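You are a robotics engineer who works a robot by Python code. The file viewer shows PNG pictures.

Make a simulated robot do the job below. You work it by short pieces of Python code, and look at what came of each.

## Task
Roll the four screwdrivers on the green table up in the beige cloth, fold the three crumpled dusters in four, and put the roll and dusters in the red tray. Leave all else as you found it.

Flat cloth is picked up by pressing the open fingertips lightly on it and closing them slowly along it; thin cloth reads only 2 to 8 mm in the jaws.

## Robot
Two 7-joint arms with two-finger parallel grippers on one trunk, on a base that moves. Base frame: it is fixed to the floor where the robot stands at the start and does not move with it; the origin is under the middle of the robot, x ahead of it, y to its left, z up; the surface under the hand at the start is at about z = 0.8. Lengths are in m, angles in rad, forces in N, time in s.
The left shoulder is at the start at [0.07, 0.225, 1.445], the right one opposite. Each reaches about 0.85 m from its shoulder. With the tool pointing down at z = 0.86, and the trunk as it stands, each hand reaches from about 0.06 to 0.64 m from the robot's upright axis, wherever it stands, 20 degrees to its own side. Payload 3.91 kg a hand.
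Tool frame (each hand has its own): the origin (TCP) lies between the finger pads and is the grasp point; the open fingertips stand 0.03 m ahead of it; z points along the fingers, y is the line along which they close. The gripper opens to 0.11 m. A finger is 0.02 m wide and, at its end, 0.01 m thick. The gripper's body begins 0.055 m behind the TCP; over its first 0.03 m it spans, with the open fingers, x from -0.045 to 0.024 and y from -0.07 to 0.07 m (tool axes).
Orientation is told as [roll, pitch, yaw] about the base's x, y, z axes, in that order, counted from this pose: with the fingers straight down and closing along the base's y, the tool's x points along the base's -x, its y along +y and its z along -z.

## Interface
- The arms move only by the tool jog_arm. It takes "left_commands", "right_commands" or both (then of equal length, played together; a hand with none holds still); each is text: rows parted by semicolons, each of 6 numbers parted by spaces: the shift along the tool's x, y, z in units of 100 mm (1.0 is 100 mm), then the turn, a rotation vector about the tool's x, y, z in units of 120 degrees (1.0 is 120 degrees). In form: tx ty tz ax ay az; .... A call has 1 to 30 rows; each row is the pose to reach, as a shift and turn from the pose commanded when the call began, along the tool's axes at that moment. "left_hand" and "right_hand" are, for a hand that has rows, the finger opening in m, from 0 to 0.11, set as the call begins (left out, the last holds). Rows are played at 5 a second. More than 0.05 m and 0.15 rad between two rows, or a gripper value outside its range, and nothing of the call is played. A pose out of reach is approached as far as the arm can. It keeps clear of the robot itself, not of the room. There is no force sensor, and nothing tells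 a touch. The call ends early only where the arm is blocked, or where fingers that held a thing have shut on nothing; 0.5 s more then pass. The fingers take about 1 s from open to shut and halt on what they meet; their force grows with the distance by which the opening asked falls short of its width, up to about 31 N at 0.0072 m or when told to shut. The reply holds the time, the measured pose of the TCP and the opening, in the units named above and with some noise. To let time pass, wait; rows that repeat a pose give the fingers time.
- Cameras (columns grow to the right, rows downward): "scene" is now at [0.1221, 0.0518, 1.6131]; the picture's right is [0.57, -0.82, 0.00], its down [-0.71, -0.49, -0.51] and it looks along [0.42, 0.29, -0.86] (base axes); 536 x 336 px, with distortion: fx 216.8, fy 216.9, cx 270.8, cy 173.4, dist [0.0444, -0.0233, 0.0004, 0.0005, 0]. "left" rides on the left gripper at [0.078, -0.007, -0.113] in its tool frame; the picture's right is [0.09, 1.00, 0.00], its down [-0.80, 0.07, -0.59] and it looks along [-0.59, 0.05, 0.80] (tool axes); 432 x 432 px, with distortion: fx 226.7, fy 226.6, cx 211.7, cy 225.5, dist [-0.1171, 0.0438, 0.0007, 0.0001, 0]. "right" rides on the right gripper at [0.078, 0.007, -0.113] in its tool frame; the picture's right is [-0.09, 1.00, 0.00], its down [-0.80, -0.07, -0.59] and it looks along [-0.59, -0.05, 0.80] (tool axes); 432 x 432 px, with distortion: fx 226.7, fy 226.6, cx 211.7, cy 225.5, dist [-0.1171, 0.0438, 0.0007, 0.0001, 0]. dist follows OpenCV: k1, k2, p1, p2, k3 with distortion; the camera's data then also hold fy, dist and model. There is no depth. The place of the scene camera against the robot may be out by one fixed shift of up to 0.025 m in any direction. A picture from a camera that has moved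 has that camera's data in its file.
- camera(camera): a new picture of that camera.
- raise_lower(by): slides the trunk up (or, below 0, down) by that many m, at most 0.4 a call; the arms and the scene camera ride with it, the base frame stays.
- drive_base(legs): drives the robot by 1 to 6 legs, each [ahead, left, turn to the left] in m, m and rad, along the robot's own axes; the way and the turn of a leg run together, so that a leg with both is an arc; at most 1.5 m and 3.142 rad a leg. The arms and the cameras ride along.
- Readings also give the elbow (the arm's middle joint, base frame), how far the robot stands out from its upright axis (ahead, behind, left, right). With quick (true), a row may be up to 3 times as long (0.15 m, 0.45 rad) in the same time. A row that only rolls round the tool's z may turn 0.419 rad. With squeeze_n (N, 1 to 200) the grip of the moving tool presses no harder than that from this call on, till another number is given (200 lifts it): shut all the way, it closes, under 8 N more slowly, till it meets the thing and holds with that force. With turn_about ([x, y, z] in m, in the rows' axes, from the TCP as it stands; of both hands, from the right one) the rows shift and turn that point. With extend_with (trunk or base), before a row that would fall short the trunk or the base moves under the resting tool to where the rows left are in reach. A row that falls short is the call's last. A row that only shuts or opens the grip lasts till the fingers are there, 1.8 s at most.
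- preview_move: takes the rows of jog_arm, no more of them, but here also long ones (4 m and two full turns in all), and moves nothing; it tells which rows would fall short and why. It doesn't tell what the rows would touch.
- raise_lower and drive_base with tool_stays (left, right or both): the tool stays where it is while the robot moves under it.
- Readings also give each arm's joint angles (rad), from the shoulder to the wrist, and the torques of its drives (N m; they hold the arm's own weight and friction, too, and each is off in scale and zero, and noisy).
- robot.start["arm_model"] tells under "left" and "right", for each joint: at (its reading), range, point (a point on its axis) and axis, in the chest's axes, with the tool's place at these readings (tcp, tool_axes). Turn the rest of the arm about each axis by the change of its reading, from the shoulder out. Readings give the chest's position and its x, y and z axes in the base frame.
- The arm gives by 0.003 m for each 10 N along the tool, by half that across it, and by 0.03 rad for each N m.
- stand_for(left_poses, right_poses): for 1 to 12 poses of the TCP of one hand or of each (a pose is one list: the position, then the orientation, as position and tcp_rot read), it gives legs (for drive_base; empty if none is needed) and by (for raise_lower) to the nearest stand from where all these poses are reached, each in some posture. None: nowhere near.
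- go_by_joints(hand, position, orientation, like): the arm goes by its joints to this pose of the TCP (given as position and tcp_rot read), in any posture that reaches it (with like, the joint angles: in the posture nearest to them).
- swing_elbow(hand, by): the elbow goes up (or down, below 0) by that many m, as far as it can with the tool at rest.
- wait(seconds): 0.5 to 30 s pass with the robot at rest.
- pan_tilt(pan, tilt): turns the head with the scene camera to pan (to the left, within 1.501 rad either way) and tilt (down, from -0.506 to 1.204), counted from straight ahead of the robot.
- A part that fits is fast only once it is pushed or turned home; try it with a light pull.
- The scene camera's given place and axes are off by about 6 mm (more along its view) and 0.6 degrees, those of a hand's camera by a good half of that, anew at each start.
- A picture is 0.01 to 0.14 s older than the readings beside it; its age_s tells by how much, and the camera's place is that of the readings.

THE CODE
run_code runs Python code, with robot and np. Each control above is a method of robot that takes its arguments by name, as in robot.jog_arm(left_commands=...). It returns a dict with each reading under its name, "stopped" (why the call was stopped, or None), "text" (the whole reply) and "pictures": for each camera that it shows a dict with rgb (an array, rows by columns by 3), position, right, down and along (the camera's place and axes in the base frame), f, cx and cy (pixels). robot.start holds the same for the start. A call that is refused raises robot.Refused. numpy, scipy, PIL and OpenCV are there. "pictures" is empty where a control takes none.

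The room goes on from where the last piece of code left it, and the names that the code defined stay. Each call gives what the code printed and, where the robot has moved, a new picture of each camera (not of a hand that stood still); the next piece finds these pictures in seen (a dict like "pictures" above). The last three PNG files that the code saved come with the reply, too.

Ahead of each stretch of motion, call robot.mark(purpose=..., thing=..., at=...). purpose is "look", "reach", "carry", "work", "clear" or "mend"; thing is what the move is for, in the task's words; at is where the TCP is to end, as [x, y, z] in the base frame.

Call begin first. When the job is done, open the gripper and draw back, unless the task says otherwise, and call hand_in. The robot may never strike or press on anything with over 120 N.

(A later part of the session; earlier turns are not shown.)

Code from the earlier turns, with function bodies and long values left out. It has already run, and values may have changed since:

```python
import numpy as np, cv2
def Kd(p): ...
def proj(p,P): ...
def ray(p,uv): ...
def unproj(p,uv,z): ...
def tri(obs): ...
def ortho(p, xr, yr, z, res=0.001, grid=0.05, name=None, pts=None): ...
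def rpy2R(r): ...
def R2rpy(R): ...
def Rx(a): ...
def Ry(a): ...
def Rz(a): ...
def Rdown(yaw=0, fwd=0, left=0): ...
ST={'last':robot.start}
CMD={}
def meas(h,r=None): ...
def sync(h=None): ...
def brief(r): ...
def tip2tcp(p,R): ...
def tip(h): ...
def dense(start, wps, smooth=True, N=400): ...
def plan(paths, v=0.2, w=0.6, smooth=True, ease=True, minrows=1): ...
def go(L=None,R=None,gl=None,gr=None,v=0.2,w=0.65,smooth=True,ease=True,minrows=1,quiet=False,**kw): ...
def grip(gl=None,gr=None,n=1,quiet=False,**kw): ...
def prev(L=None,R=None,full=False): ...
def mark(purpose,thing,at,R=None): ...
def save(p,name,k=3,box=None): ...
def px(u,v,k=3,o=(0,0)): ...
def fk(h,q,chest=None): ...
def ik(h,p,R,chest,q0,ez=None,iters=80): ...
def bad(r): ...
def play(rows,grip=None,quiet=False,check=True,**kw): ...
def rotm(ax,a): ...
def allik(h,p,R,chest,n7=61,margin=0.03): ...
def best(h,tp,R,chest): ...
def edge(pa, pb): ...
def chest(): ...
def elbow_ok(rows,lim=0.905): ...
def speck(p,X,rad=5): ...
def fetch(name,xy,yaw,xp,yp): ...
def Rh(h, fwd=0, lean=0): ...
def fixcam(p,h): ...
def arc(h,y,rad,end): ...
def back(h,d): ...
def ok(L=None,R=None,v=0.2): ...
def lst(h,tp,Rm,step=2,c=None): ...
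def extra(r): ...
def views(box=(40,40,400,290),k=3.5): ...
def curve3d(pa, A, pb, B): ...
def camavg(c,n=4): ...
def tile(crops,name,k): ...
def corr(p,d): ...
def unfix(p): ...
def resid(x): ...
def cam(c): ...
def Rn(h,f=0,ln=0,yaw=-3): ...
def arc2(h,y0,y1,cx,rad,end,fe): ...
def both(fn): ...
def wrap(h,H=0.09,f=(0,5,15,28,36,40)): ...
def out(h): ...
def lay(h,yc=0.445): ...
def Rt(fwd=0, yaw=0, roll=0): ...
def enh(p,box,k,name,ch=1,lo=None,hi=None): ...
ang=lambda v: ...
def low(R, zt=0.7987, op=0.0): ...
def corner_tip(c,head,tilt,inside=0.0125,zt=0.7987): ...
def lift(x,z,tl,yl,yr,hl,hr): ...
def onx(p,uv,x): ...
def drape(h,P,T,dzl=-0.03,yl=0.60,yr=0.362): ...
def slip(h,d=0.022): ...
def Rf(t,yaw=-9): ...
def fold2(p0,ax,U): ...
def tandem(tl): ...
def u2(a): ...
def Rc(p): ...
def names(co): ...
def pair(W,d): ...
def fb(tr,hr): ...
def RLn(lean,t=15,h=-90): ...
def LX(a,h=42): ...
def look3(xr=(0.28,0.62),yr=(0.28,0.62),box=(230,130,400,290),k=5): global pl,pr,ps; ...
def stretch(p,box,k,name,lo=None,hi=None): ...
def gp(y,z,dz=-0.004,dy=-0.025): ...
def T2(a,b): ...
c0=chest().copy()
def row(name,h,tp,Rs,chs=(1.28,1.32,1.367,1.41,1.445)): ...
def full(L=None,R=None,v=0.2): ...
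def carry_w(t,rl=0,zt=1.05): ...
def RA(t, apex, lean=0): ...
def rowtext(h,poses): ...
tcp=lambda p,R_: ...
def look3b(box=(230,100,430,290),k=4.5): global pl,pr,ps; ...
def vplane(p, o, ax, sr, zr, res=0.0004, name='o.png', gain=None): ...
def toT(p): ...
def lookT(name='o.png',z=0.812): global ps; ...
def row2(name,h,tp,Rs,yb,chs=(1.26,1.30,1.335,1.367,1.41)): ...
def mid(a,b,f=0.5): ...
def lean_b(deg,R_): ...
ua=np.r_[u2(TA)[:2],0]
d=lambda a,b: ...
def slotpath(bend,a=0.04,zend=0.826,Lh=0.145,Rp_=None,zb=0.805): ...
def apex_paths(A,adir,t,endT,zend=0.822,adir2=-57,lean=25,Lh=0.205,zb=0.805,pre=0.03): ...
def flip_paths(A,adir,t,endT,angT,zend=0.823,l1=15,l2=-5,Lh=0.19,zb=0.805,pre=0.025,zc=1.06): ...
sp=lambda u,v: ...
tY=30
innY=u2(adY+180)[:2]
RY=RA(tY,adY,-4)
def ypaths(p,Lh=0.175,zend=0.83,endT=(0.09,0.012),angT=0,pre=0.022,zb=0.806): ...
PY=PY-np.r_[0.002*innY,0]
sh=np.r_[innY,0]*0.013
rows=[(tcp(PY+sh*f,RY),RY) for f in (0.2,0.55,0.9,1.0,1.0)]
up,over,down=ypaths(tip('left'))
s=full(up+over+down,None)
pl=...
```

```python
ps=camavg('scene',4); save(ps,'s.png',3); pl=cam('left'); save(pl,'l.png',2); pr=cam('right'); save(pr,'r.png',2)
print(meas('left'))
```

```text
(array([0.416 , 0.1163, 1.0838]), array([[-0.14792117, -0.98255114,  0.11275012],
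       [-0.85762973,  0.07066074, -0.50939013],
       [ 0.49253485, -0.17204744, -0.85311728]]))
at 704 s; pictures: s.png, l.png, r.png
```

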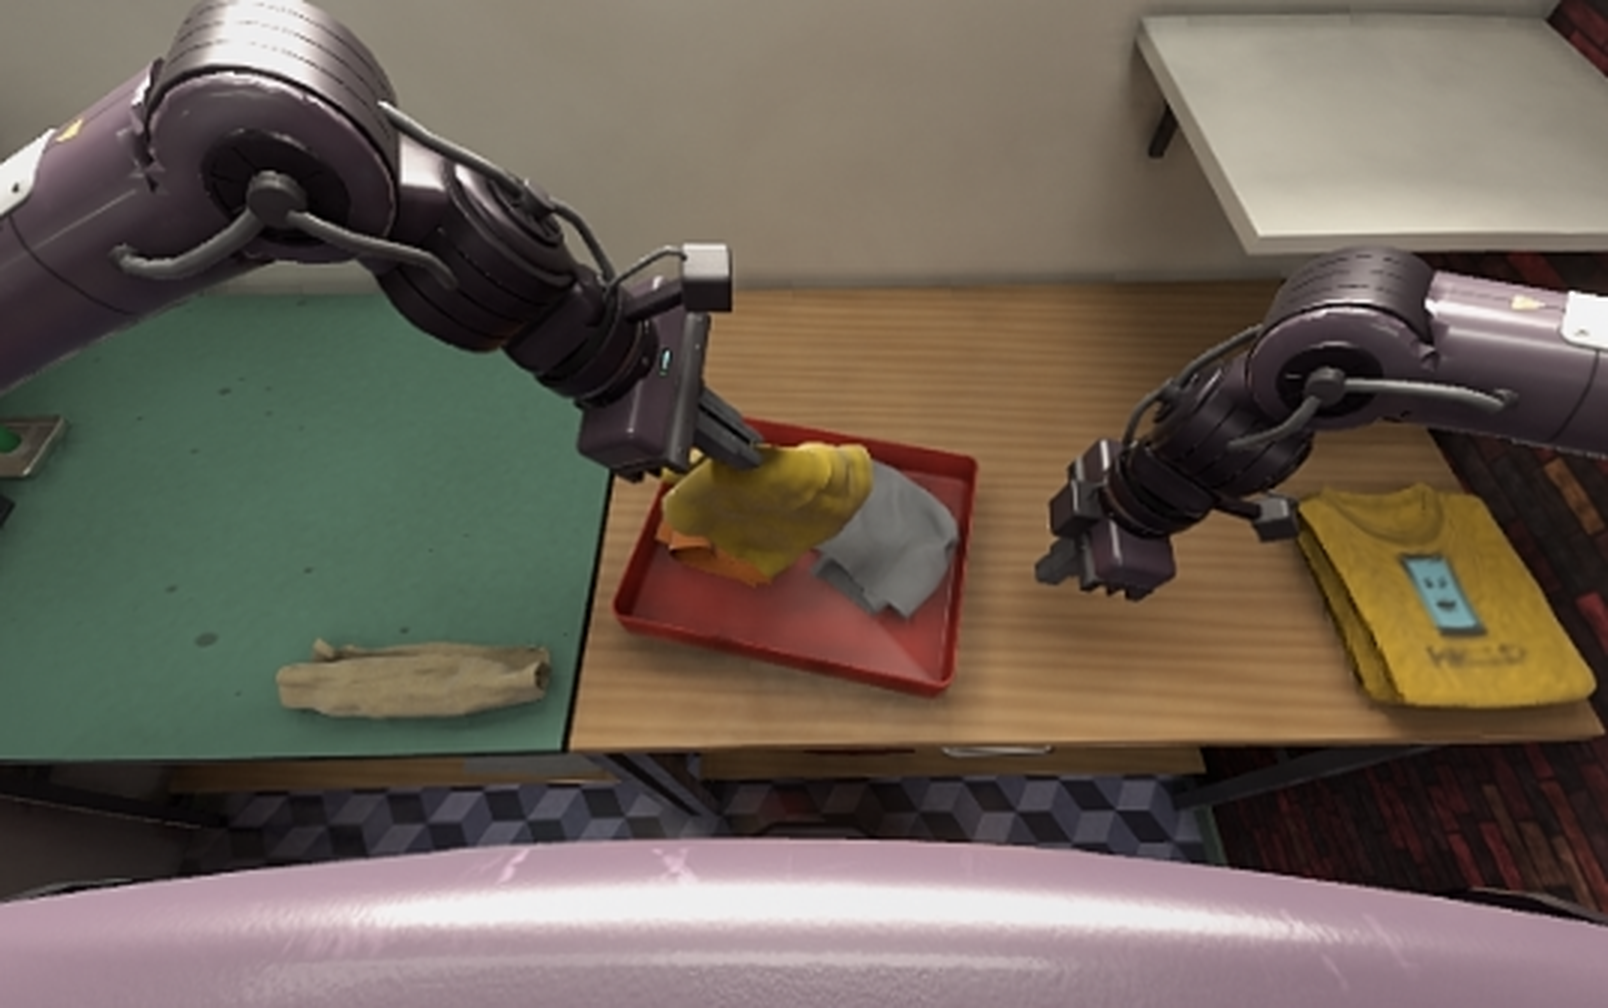

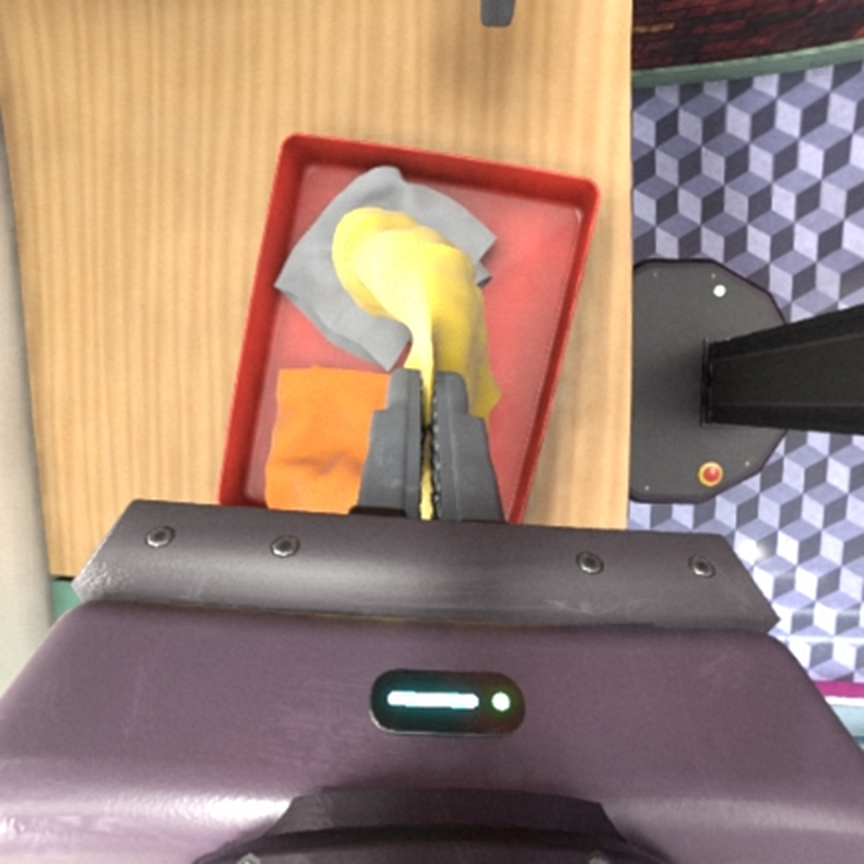

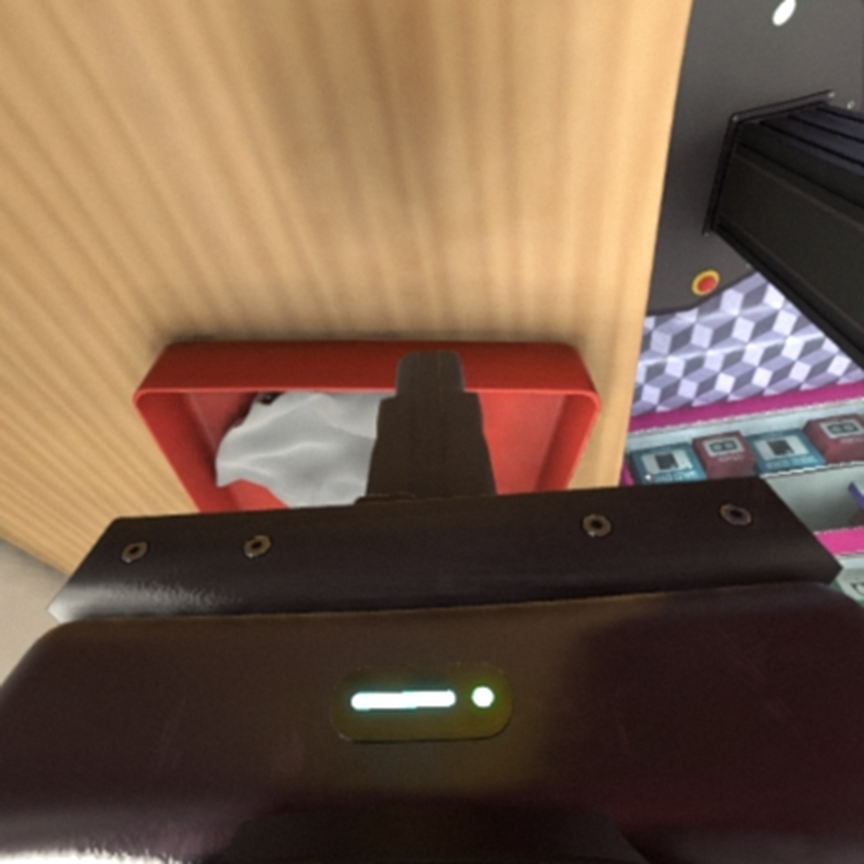

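```python
save(ps,'s.png',8,(190,120,330,220)); stretch(pl,(150,90,270,230),6,'l.png',100,255)
```

```text
at 704 s; pictures: s.png, l.png
```

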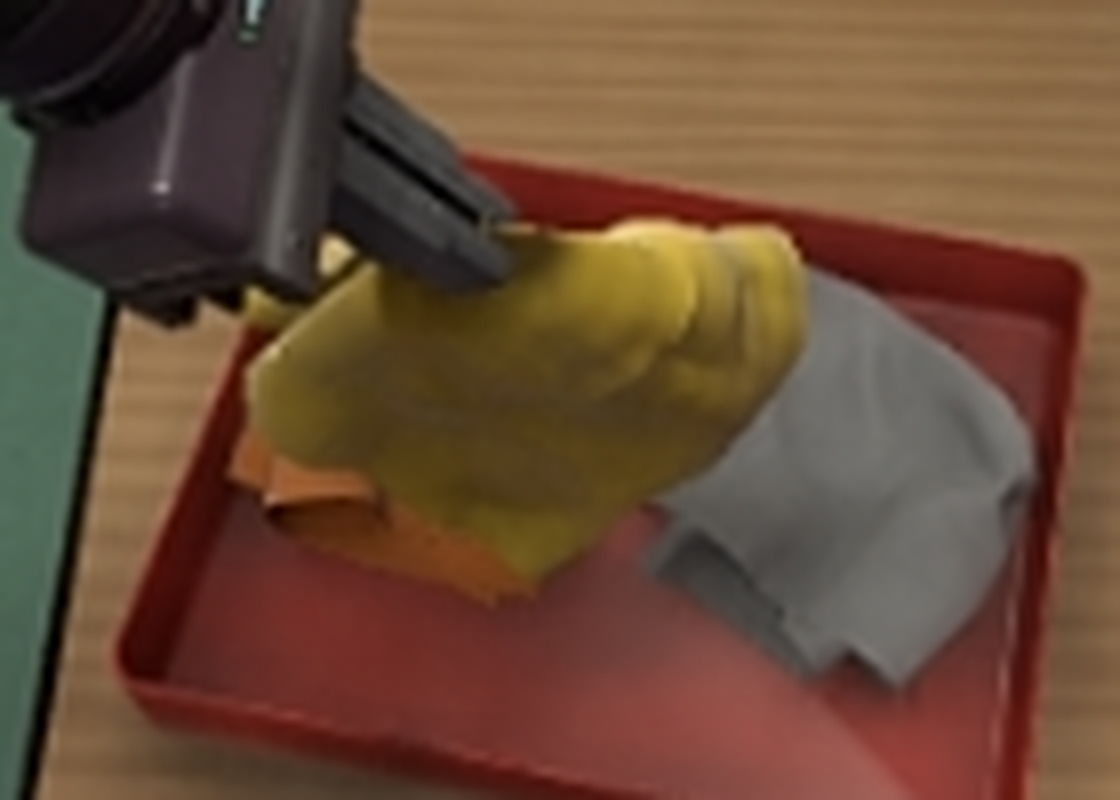

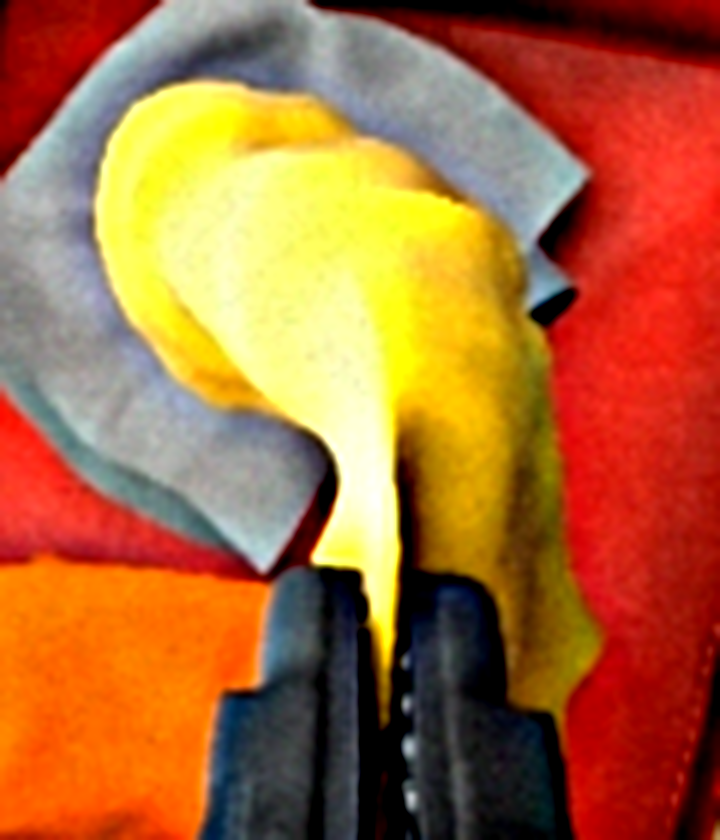

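```python
X,e=tri([(ps,px(535,586,8,(190,120))),(pl,px(600,640,6,(150,90)))]); print(X,e,toT(X))
print(tY, toT(tip('left')))
print(full(down,None))
```

```text
[0.38733109 0.09757228 0.92276882] [np.float64(0.0), np.float64(0.0)] [-0.092  0.022]
30 [-0.061  0.032]
OK
at 707 s; pictures: scene
```

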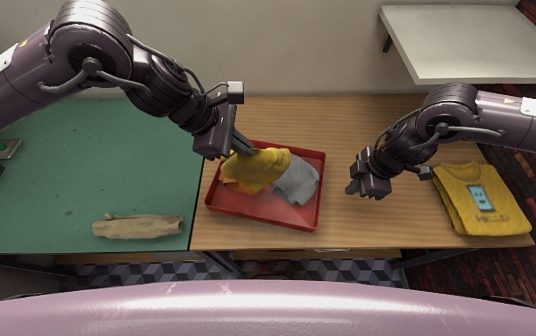

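```python
dn=list(down)
dn[0]=(np.r_[T2(-0.090,0.014),1.010],down[0][1])
dn[1]=(np.r_[T2(-0.080,0.012),0.983],down[1][1])
mark('carry','yellow duster into the red tray',dn[-1][0],dn[-1][1])
r=go(L=dn,v=0.14)
ps=camavg('scene',4); save(ps,'s.png',7,(190,110,350,240)); pl=cam('left'); save(pl,'l.png',2)
```

```text
t 710.8 stopped: None
  left [0.5659, 0.0637, 0.8548] [-0.1, 30.1, 77.7] open 0.0037 err mm [-0.7, -1.0, -1.2] elbow [0.348, 0.324, 1.18] q [1.203, 0.202, -1.56, 0.806, -1.082, 0.279, -2.78]
  right [0.3891, -0.1572, 0.9435] [-0.3, -11.8, 84.0] open 0.0 err mm [-0.1, -1.0, -0.9] elbow [0.216, -0.429, 1.293] q [1.665, 1.124, -1.988, 2.112, -1.077, -0.04, 1.047]
at 711 s; pictures: scene, left, s.png, l.png
```

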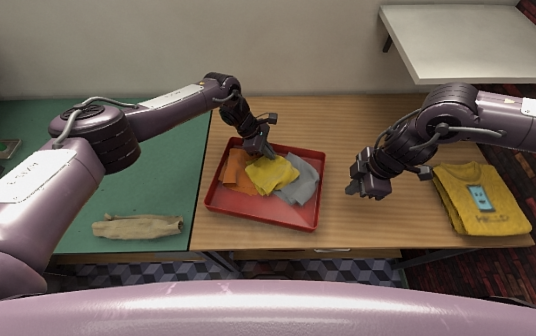

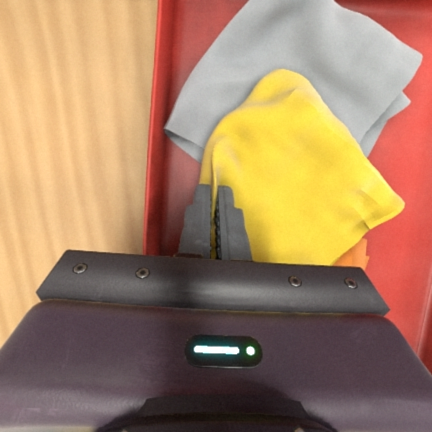

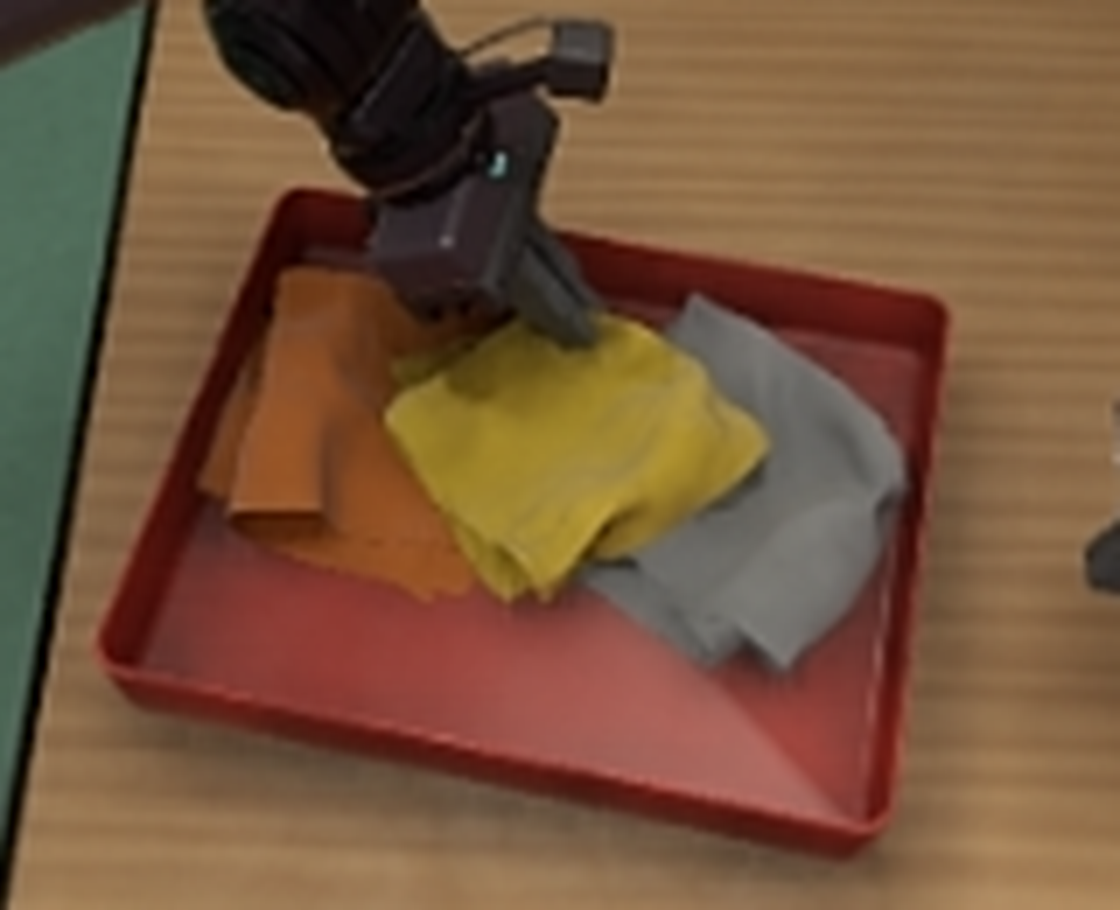

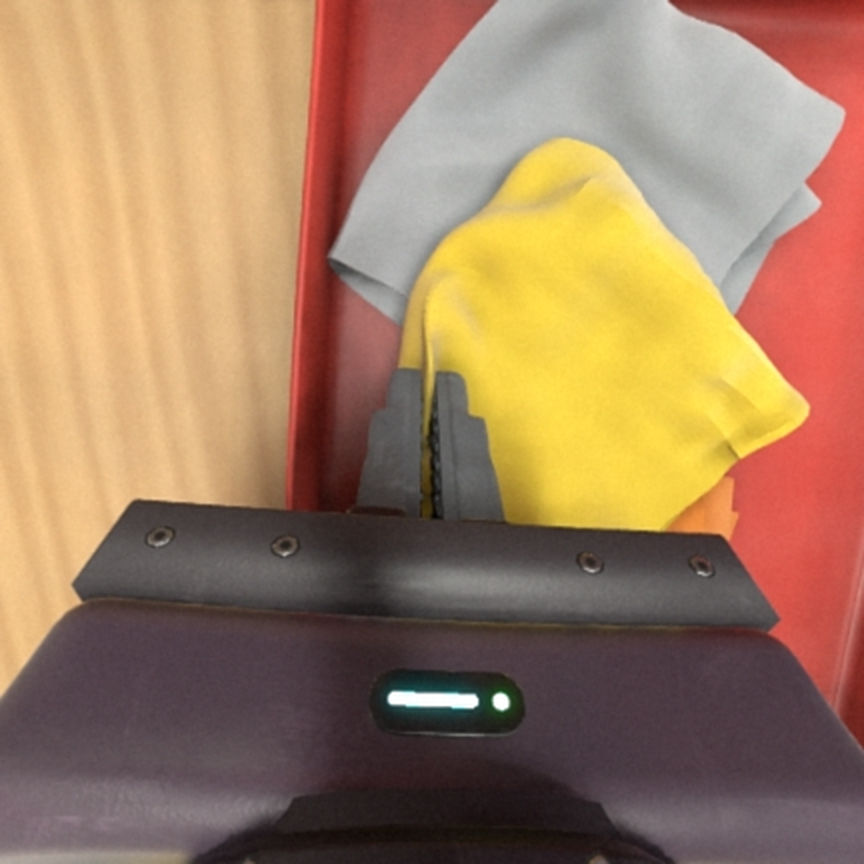

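```python
p_=tip('left'); R_=CMD['left'][1]
e1=p_-0.020*R_[:,2]+np.array([0,0,0.008])+0.008*ua
e2=np.r_[T2(0.085,0.075),0.93]
mark('clear','yellow duster',e2,R_)
print(full([(e1,R_),(e2,R_)],None))
grip(gl=0.018,quiet=True)
r=go(L=[(e1,R_),(e2,R_)],v=0.12)
ps=camavg('scene',6); save(ps,'s.png',7,(190,110,350,240)); pl=cam('left'); save(pl,'l.png',2); lookT(z=0.82)
```

```text
OK
t 714.2 stopped: None
  left [0.5742, 0.1273, 0.9558] [0.0, 30.1, 77.7] open 0.0177 err mm [-0.7, -0.1, -0.2] elbow [0.346, 0.395, 1.242] q [1.407, 0.445, -1.604, 1.101, -1.176, 0.387, -2.669]
  right [0.3893, -0.1572, 0.9435] [-0.3, -11.8, 84.0] open 0.0 err mm [0.1, -1.0, -0.9] elbow [0.216, -0.429, 1.294] q [1.663, 1.124, -1.99, 2.11, -1.075, -0.042, 1.045]
at 714 s; pictures: scene, left, s.png, l.png, o.png
```

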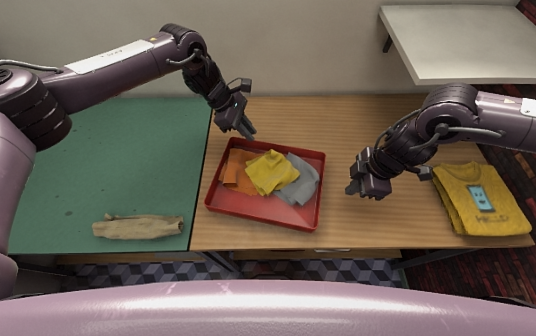

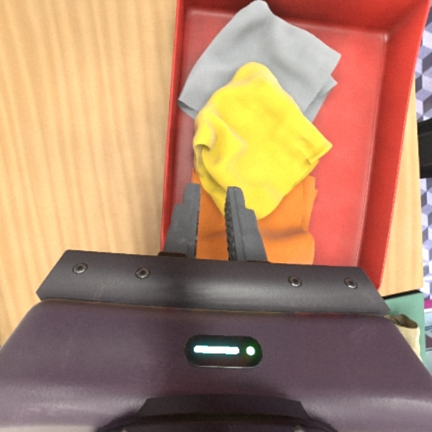

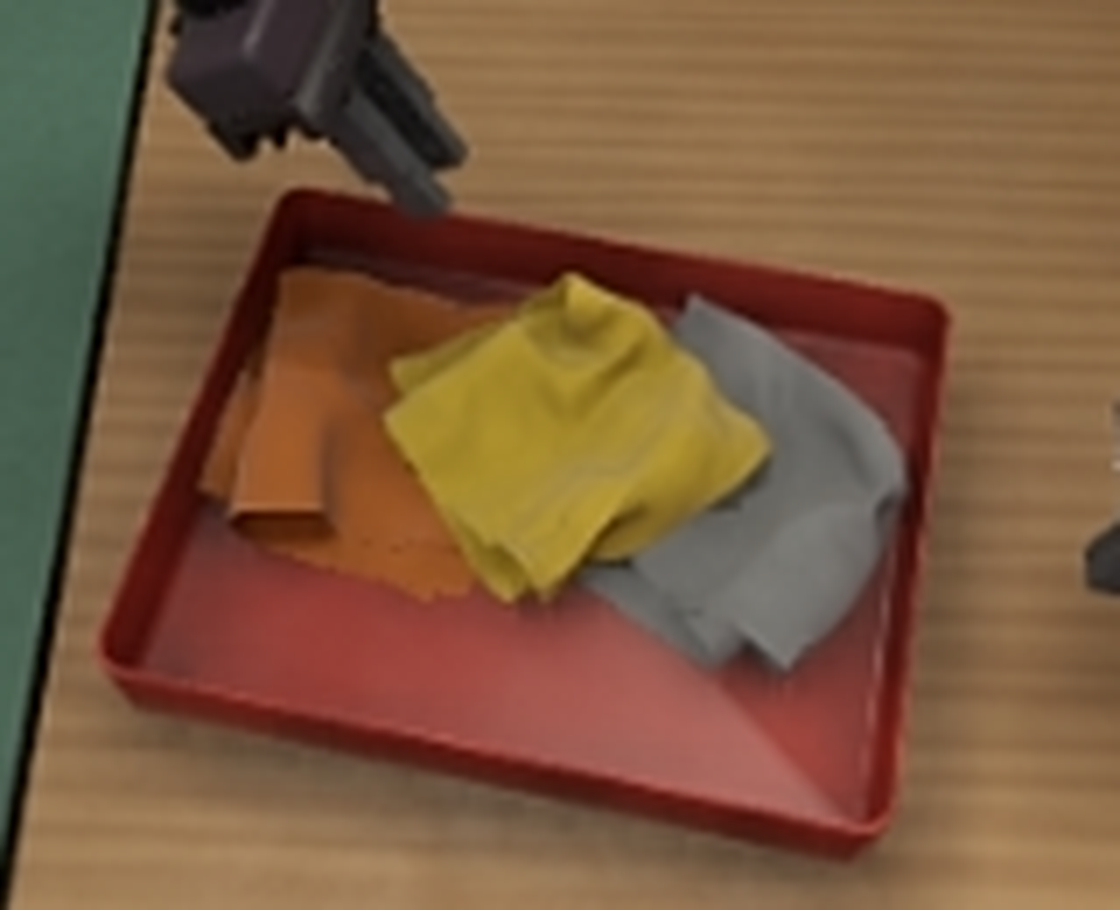

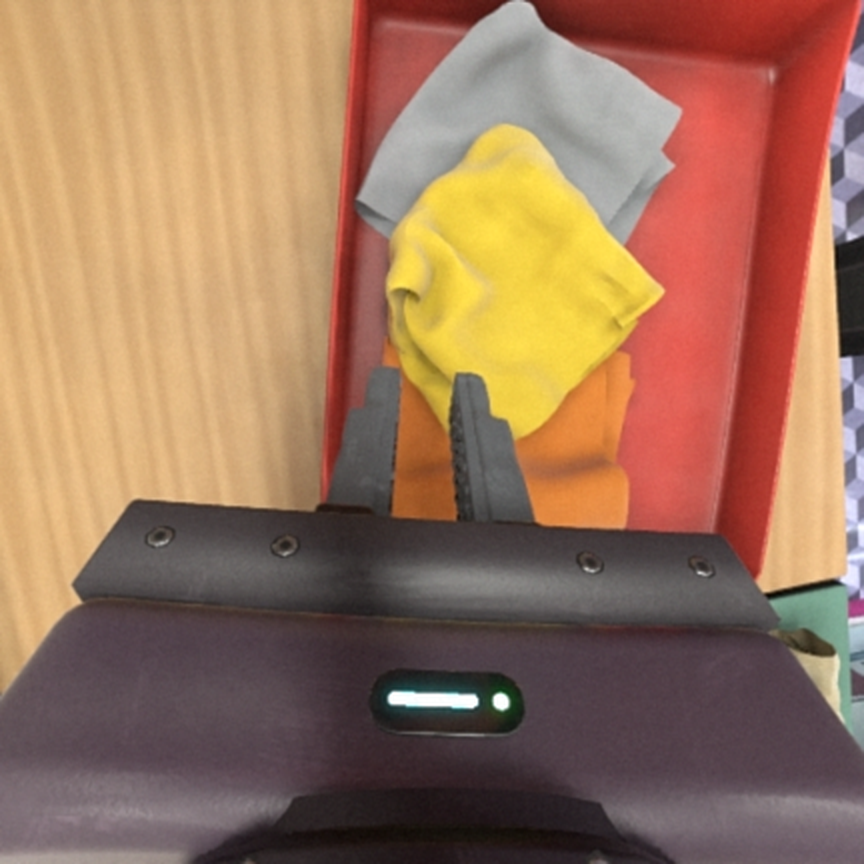

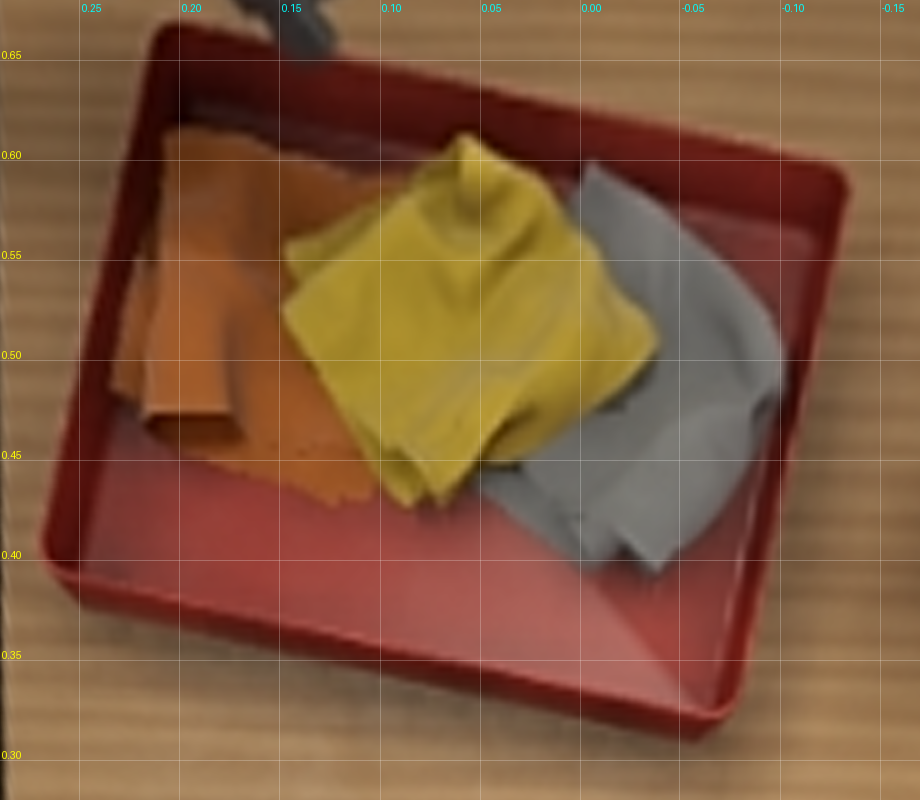

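```python
pl=camavg('left',6); pr=camavg('right',4)
stretch(pl,(180,50,350,230),6,'l.png',60,255); save(ps,'s.png',14,(235,140,310,205)); save(pr,'r.png',2)
```

```text
at 714 s; pictures: l.png, s.png, r.png
```

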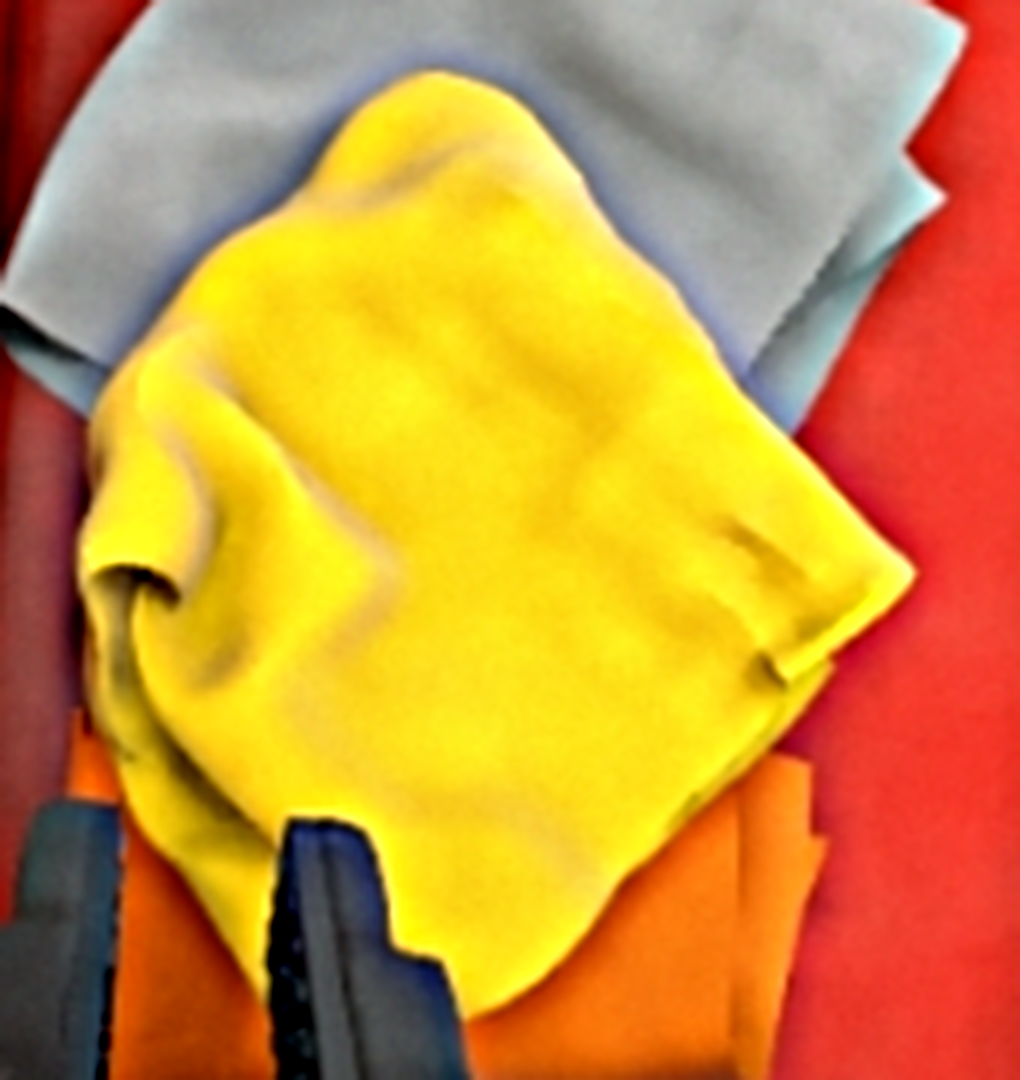

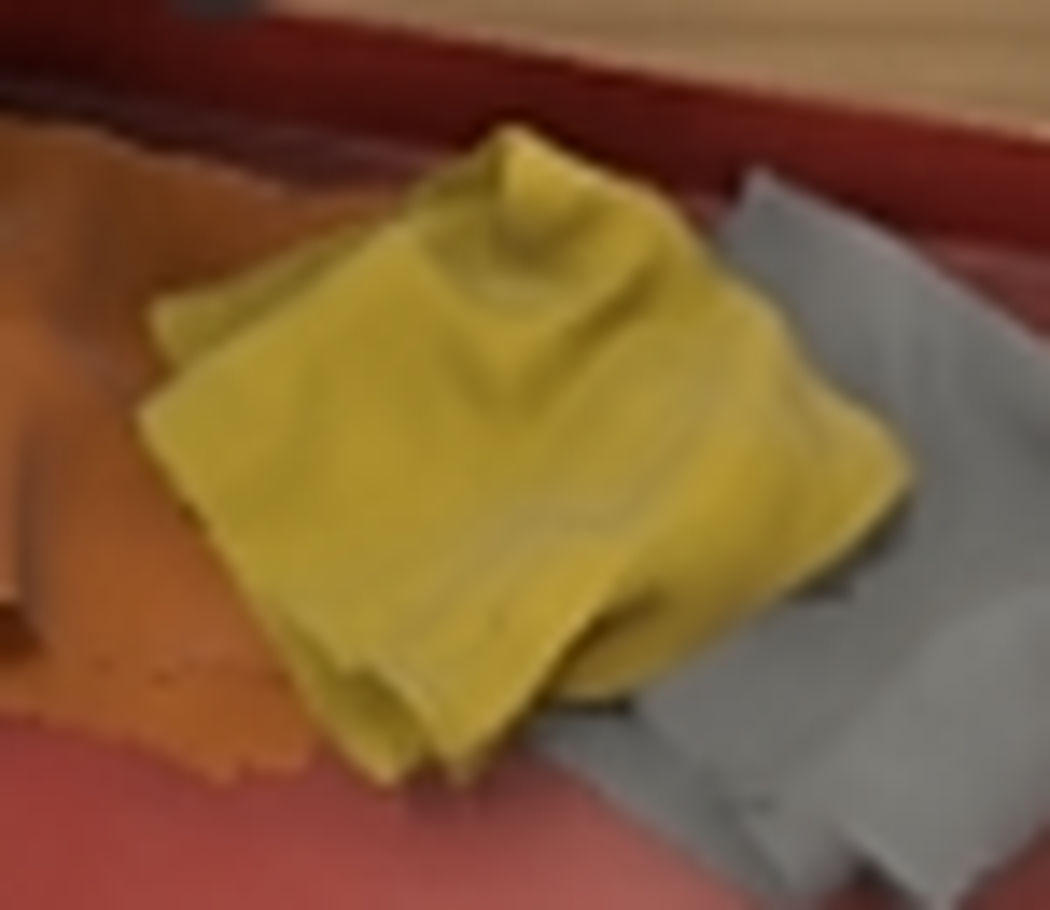

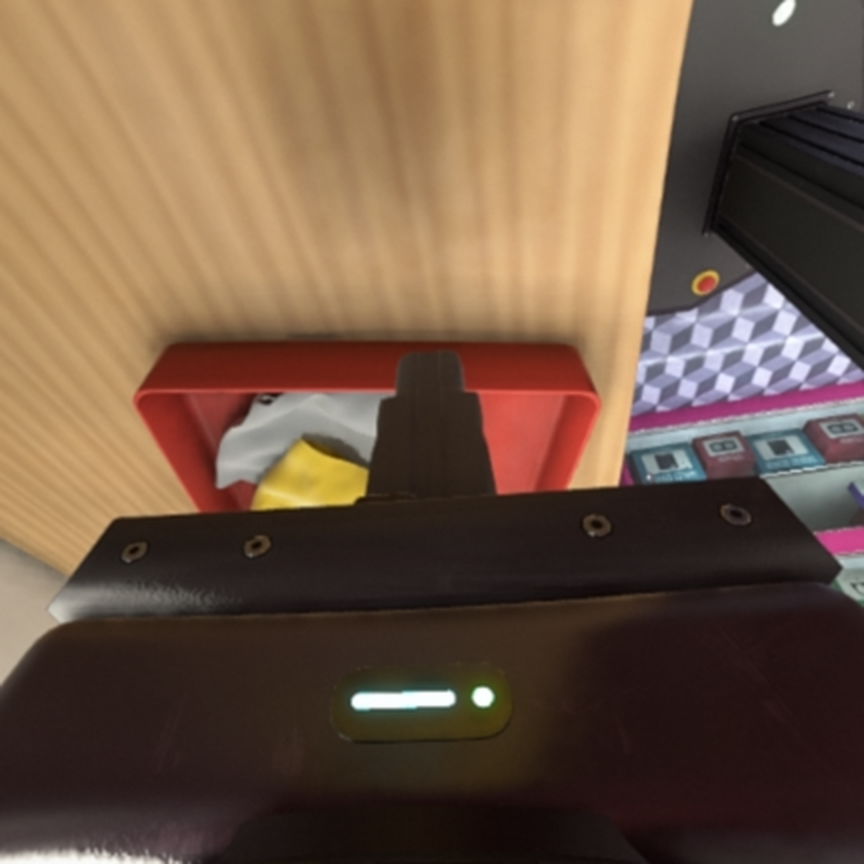

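```python
S_=lambda u,v:(ps,px(u,v,14,(235,140))); L_=lambda u,v:(pl,px(u,v,6,(180,50)))
for n,o in [('apex',[S_(510,130),L_(88,560)]),('near corner top',[S_(455,765),L_(912,572)]),('near2',[S_(388,778),L_(830,662)]),('near3',[S_(365,672),L_(785,682)]),('right',[S_(910,468),L_(430,72),(pr,px(302,437,2))]),('left',[S_(140,418),L_(470,1018)])]:
    X,e=tri(o); print(n,np.round(X,3),toT(X),e)
```

```text
apex [0.578 0.058 0.866] [0.102 0.023] [np.float64(0.0001), np.float64(0.0001)]
near corner top [0.422 0.071 0.841] [-0.053  0.003] [np.float64(0.0006), np.float64(0.0006)]
near2 [0.429 0.085 0.82 ] [-0.049  0.018] [np.float64(0.0008), np.float64(0.0008)]
near3 [0.447 0.09  0.836] [-0.032  0.027] [np.float64(0.001), np.float64(0.001)]
right [ 0.501 -0.04   0.823] [ 0.048 -0.089] [np.float64(0.0068), np.float64(0.0037), np.float64(0.0051)]
left [0.517 0.146 0.833] [0.024 0.096] [np.float64(0.0007), np.float64(0.0007)]
at 714 s; pictures: none, as the robot has not moved
```

```python
print(chest()); print({k:v for k,v in ST['last'].items() if k not in ('pictures','text')})
```

```text
[0.0059 0.0577 1.288 ]
{'stopped': None, 'clock': 714.2, 'left_position': [0.5742, 0.1273, 0.9558], 'left_tcp_rot': [0.0, 0.525, 1.356], 'left_opening': 0.0177, 'left_joint angles': [1.407, 0.445, -1.604, 1.101, -1.176, 0.387, -2.669], 'left_joint torques': [20.84, 1.51, 7.37, -0.03, 0.39, 0.28, -0.06], 'left_elbow': [0.346, 0.395, 1.242], 'right_position': [0.3893, -0.1572, 0.9435], 'right_tcp_rot': [-0.005, -0.206, 1.466], 'right_opening': 0.0, 'right_joint angles': [1.663, 1.124, -1.99, 2.11, -1.075, -0.042, 1.045], 'right_joint torques': [10.83, -0.89, 6.68, 1.51, 0.36, 0.06, -0.04], 'right_elbow': [0.216, -0.429, 1.294], "left joints allow a turn about the tool's z of": [1.047, -5.76],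 'trunk travel left (down, up)': [-0.783, 0.157], 'robot x, y, heading': [0.002, 0.0586, -0.002], 'stands out': [0.65, 0.26, 0.4, 0.56], 'chest position': [0.0059, 0.0577, 1.288], 'chest axes': [[1.0, -0.0005, -0.0045], [0.0005, 1.0, 0.0008], [0.0045, -0.0008, 1.0]], 'head pan, tilt': [0.002, 1.04]}
at 714 s; pictures: none, as the robot has not moved
```

```python
print(c0)
PL=np.r_[T2(-0.085,0.11),0.812]; PR=np.r_[T2(-0.085,-0.09),0.812]
print(PL,PR)
for yb in (0.25,0.28,0.31):
    row2('R pick','right',(0.32,0.345,0.80),[('l%d'%l,Rn('right',0,l,0)) for l in (0,8,15)],yb)
    row2('R lift','right',(0.32,0.345,0.92),[('l%d'%l,Rn('right',0,l,0)) for l in (0,15)],yb)
    row2('L pick','left',(0.32,0.545,0.80),[('l%d'%l,Rn('left',0,l,0)) for l in (0,15)],yb)
    row2('L over','left',PL+[0,0,0.1],[('l%d'%l,Rn('left',0,l,-12)) for l in (15,25)],yb)
    row2('L place','left',PL,[('l%d'%l,Rn('left',0,l,-12)) for l in (8,15,25)],yb)
    row2('R place','right',PR,[('l%d'%l,Rn('right',0,l,-12)) for l in (0,15)],yb)
    print()
```

```text
[0.0054 0.3713 1.3675]
[0.41272774 0.18226873 0.812     ] [ 0.3711454  -0.01336079  0.812     ]
R pick         yb0.25 l0       m0.23 z0.97 m0.33 z1.00 m0.33 z1.04 m0.33 z1.07 m0.35 z1.14
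R pick         yb0.25 l8       m0.39 z1.20 m0.41 z1.19 m0.43 z1.19 m0.44 z1.19 m0.47 z1.15
R pick         yb0.25 l15      m0.47 z1.17 m0.49 z1.16 m0.54 z1.17 m0.56 z1.18 m0.56 z1.16
R lift         yb0.25 l0       m0.25 z1.33 m0.20 z1.36 m0.26 z1.32 m0.21 z1.35 m0.31 z1.11
R lift         yb0.25 l15      m0.44 z1.35 m0.49 z1.32 m0.46 z1.29 m0.48 z1.33 m0.50 z1.32
L pick         yb0.25 l0       m0.42 z1.23 m0.38 z1.22 m0.57 z1.26 m0.61 z1.28 m0.71 z1.28
L pick         yb0.25 l15      m0.49 z1.21 m0.59 z1.26 m0.60 z1.24 m0.73 z1.27 m0.87 z1.30
L over         yb0.25 l15      m0.55 z1.30 m0.46 z1.34 m0.55 z1.31 m0.50 z1.34 m0.56 z1.33
L over         yb0.25 l25      m0.59 z1.26 m0.55 z1.30 m0.63 z1.28 m0.57 z1.31 m0.66 z1.31
L place        yb0.25 l8       m0.44 z1.22 m0.43 z1.25 m0.44 z1.24 m0.44 z1.23 m0.43 z1.20
L place        yb0.25 l15      m0.52 z1.23 m0.57 z1.22 m0.54 z1.21 m0.53 z1.21 m0.51 z1.21
L place        yb0.25 l25      m0.59 z1.21 m0.68 z1.20 m0.64 z1.20 m0.64 z1.23 m0.60 z1.21
R place        yb0.25 l0       m0.25 z1.20 m0.47 z1.26 m0.41 z1.24 m0.55 z1.27 m0.58 z1.27
R place        yb0.25 l15      m0.42 z1.19 m0.62 z1.24 m0.60 z1.28 m0.71 z1.26 m0.85 z1.29

R pick         yb0.28 l0       m0.28 z1.24 m0.33 z1.00 m0.39 z1.04 m0.39 z1.07 m0.43 z1.14
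R pick         yb0.28 l8       m0.45 z1.21 m0.44 z1.20 m0.45 z1.20 m0.47 z1.19 m0.54 z1.14
R pick         yb0.28 l15      m0.53 z1.18 m0.54 z1.18 m0.59 z1.18 m0.61 z1.18 m0.65 z1.18
R lift         yb0.28 l0       m0.34 z1.34 m0.28 z1.37 m0.28 z1.32 m0.30 z1.35 m0.34 z1.34
R lift         yb0.28 l15      m0.47 z1.30 m0.50 z1.34 m0.54 z1.31 m0.46 z1.28 m0.51 z1.29
L pick         yb0.28 l0       m0.39 z1.24 m0.44 z1.23 m0.55 z1.27 m0.59 z1.26 m0.64 z1.26
L pick         yb0.28 l15      m0.38 z1.24 m0.56 z1.22 m0.66 z1.26 m0.69 z1.28 m0.81 z1.28
L over         yb0.28 l15      m0.49 z1.29 m0.48 z1.32 m0.50 z1.30 m0.47 z1.33 m0.47 z1.32
L over         yb0.28 l25      m0.52 z1.24 m0.62 z1.29 m0.59 z1.27 m0.63 z1.30 m0.62 z1.30
L place        yb0.28 l8       m0.39 z1.21 m0.36 z1.20 m0.36 z1.20 m0.37 z1.20 m0.34 z1.19
L place        yb0.28 l15      m0.48 z1.22 m0.49 z1.21 m0.48 z1.21 m0.46 z1.21 m0.42 z1.19
L place        yb0.28 l25      m0.64 z1.19 m0.63 z1.19 m0.61 z1.19 m0.58 z1.19 m0.51 z1.21
R place        yb0.28 l0       m0.29 z1.26 m0.39 z1.24 m0.54 z1.27 m0.49 z1.26 m0.67 z1.30
R place        yb0.28 l15      m0.55 z1.23 m0.51 z1.22 m0.67 z1.26 m0.78 z1.28 m0.75 z1.28

R pick         yb0.31 l0       m0.36 z1.25 m0.40 z1.24 m0.43 z1.04 m0.45 z1.07 m0.51 z1.12
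R pick         yb0.31 l8       m0.48 z1.23 m0.51 z1.22 m0.49 z1.20 m0.51 z1.20 m0.60 z1.22
R pick         yb0.31 l15      m0.53 z1.20 m0.57 z1.20 m0.63 z1.20 m0.66 z1.20 m0.71 z1.21
R lift         yb0.31 l0       m0.41 z1.36 m0.35 z1.38 m0.31 z1.33 m0.38 z1.36 m0.36 z1.34
R lift         yb0.31 l15      m0.38 z1.32 m0.44 z1.28 m0.49 z1.33 m0.55 z1.31 m0.57 z1.31
L pick         yb0.31 l0       m0.27 z0.98 m0.46 z1.23 m0.46 z1.23 m0.61 z1.26 m0.67 z1.27
L pick         yb0.31 l15      m0.44 z1.19 m0.52 z1.24 m0.64 z1.23 m0.73 z1.26 m0.76 z1.26
L over         yb0.31 l15      m0.44 z1.28 m0.40 z1.31 m0.43 z1.29 m0.41 z1.28 m0.41 z1.28
L over         yb0.31 l25      m0.56 z1.29 m0.58 z1.27 m0.55 z1.26 m0.55 z1.29 m0.53 z1.29
L place        yb0.31 l8       m0.30 z1.21 m0.30 z1.20 m0.29 z1.20 m0.28 z1.16 m0.23 z1.19
L place        yb0.31 l15      m0.39 z1.21 m0.39 z1.21 m0.40 z1.17 m0.37 z1.18 m0.31 z1.19
L place        yb0.31 l25      m0.56 z1.18 m0.54 z1.18 m0.52 z1.18 m0.48 z1.16 m0.41 z1.19
R place        yb0.31 l0       m0.38 z1.24 m0.40 z1.28 m0.48 z1.26 m0.59 z1.28 m0.61 z1.28
R place        yb0.31 l15      m0.43 z1.20 m0.63 z1.25 m0.67 z1.28 m0.67 z1.27 m0.81 z1.30
at 714 s; pictures: none, as the robot has not moved
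```

```python
R_=CMD['left'][1]
W=lambda a,b,z:(np.r_[T2(a,b),z],R_)
path=[W(0.048,0.040,0.885),W(0.050,0.024,0.842),W(0.078,0.020,low(R_,0.819)),W(0.105,0.020,low(R_,0.8125))]
print(full(path,None))
mark('work','yellow duster (smooth its corner flat)',path[-1][0],R_)
r=go(L=path[:2],gl=0.0,v=0.14,quiet=True,squeeze_n=10)
r=go(L=path[2:],v=0.06)
upp=[W(0.103,0.028,0.845),W(0.07,0.085,0.93)]
mark('clear','yellow duster',upp[-1][0],R_)
r=go(L=upp,v=0.16)
ps=camavg('scene',6); save(ps,'s.png',7,(190,110,350,240)); pl=camavg('left',3); save(pl,'l.png',2); lookT(z=0.82)
```

```text
OK
t 717.8 stopped: None
  left [0.5829, 0.069, 0.8432] [-0.2, 29.8, 77.5] open 0.0 err mm [-0.1, -0.4, -0.3] elbow [0.355, 0.301, 1.194] q [1.269, 0.124, -1.799, 0.684, -0.955, 0.485, -2.707]
  right [0.389, -0.157, 0.9437] [-0.4, -11.8, 84.0] open 0.0 err mm [-0.2, -0.8, -0.7] elbow [0.216, -0.429, 1.293] q [1.665, 1.122, -1.99, 2.112, -1.077, -0.042, 1.047]
t 719.4 stopped: None
  left [0.5614, 0.1407, 0.9555] [-0.1, 30.1, 77.8] open 0.0 err mm [-0.9, 0.4, -0.5] elbow [0.338, 0.416, 1.25] q [1.436, 0.522, -1.663, 1.213, -1.121, 0.405, -2.615]
  right [0.3894, -0.1571, 0.9435] [-0.3, -11.8, 84.0] open 0.0 err mm [0.2, -0.9, -0.9] elbow [0.216, -0.429, 1.293] q [1.663, 1.124, -1.99, 2.11, -1.077, -0.04, 1.045]
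at 719 s; pictures: scene, left, s.png, l.png, o.png
```

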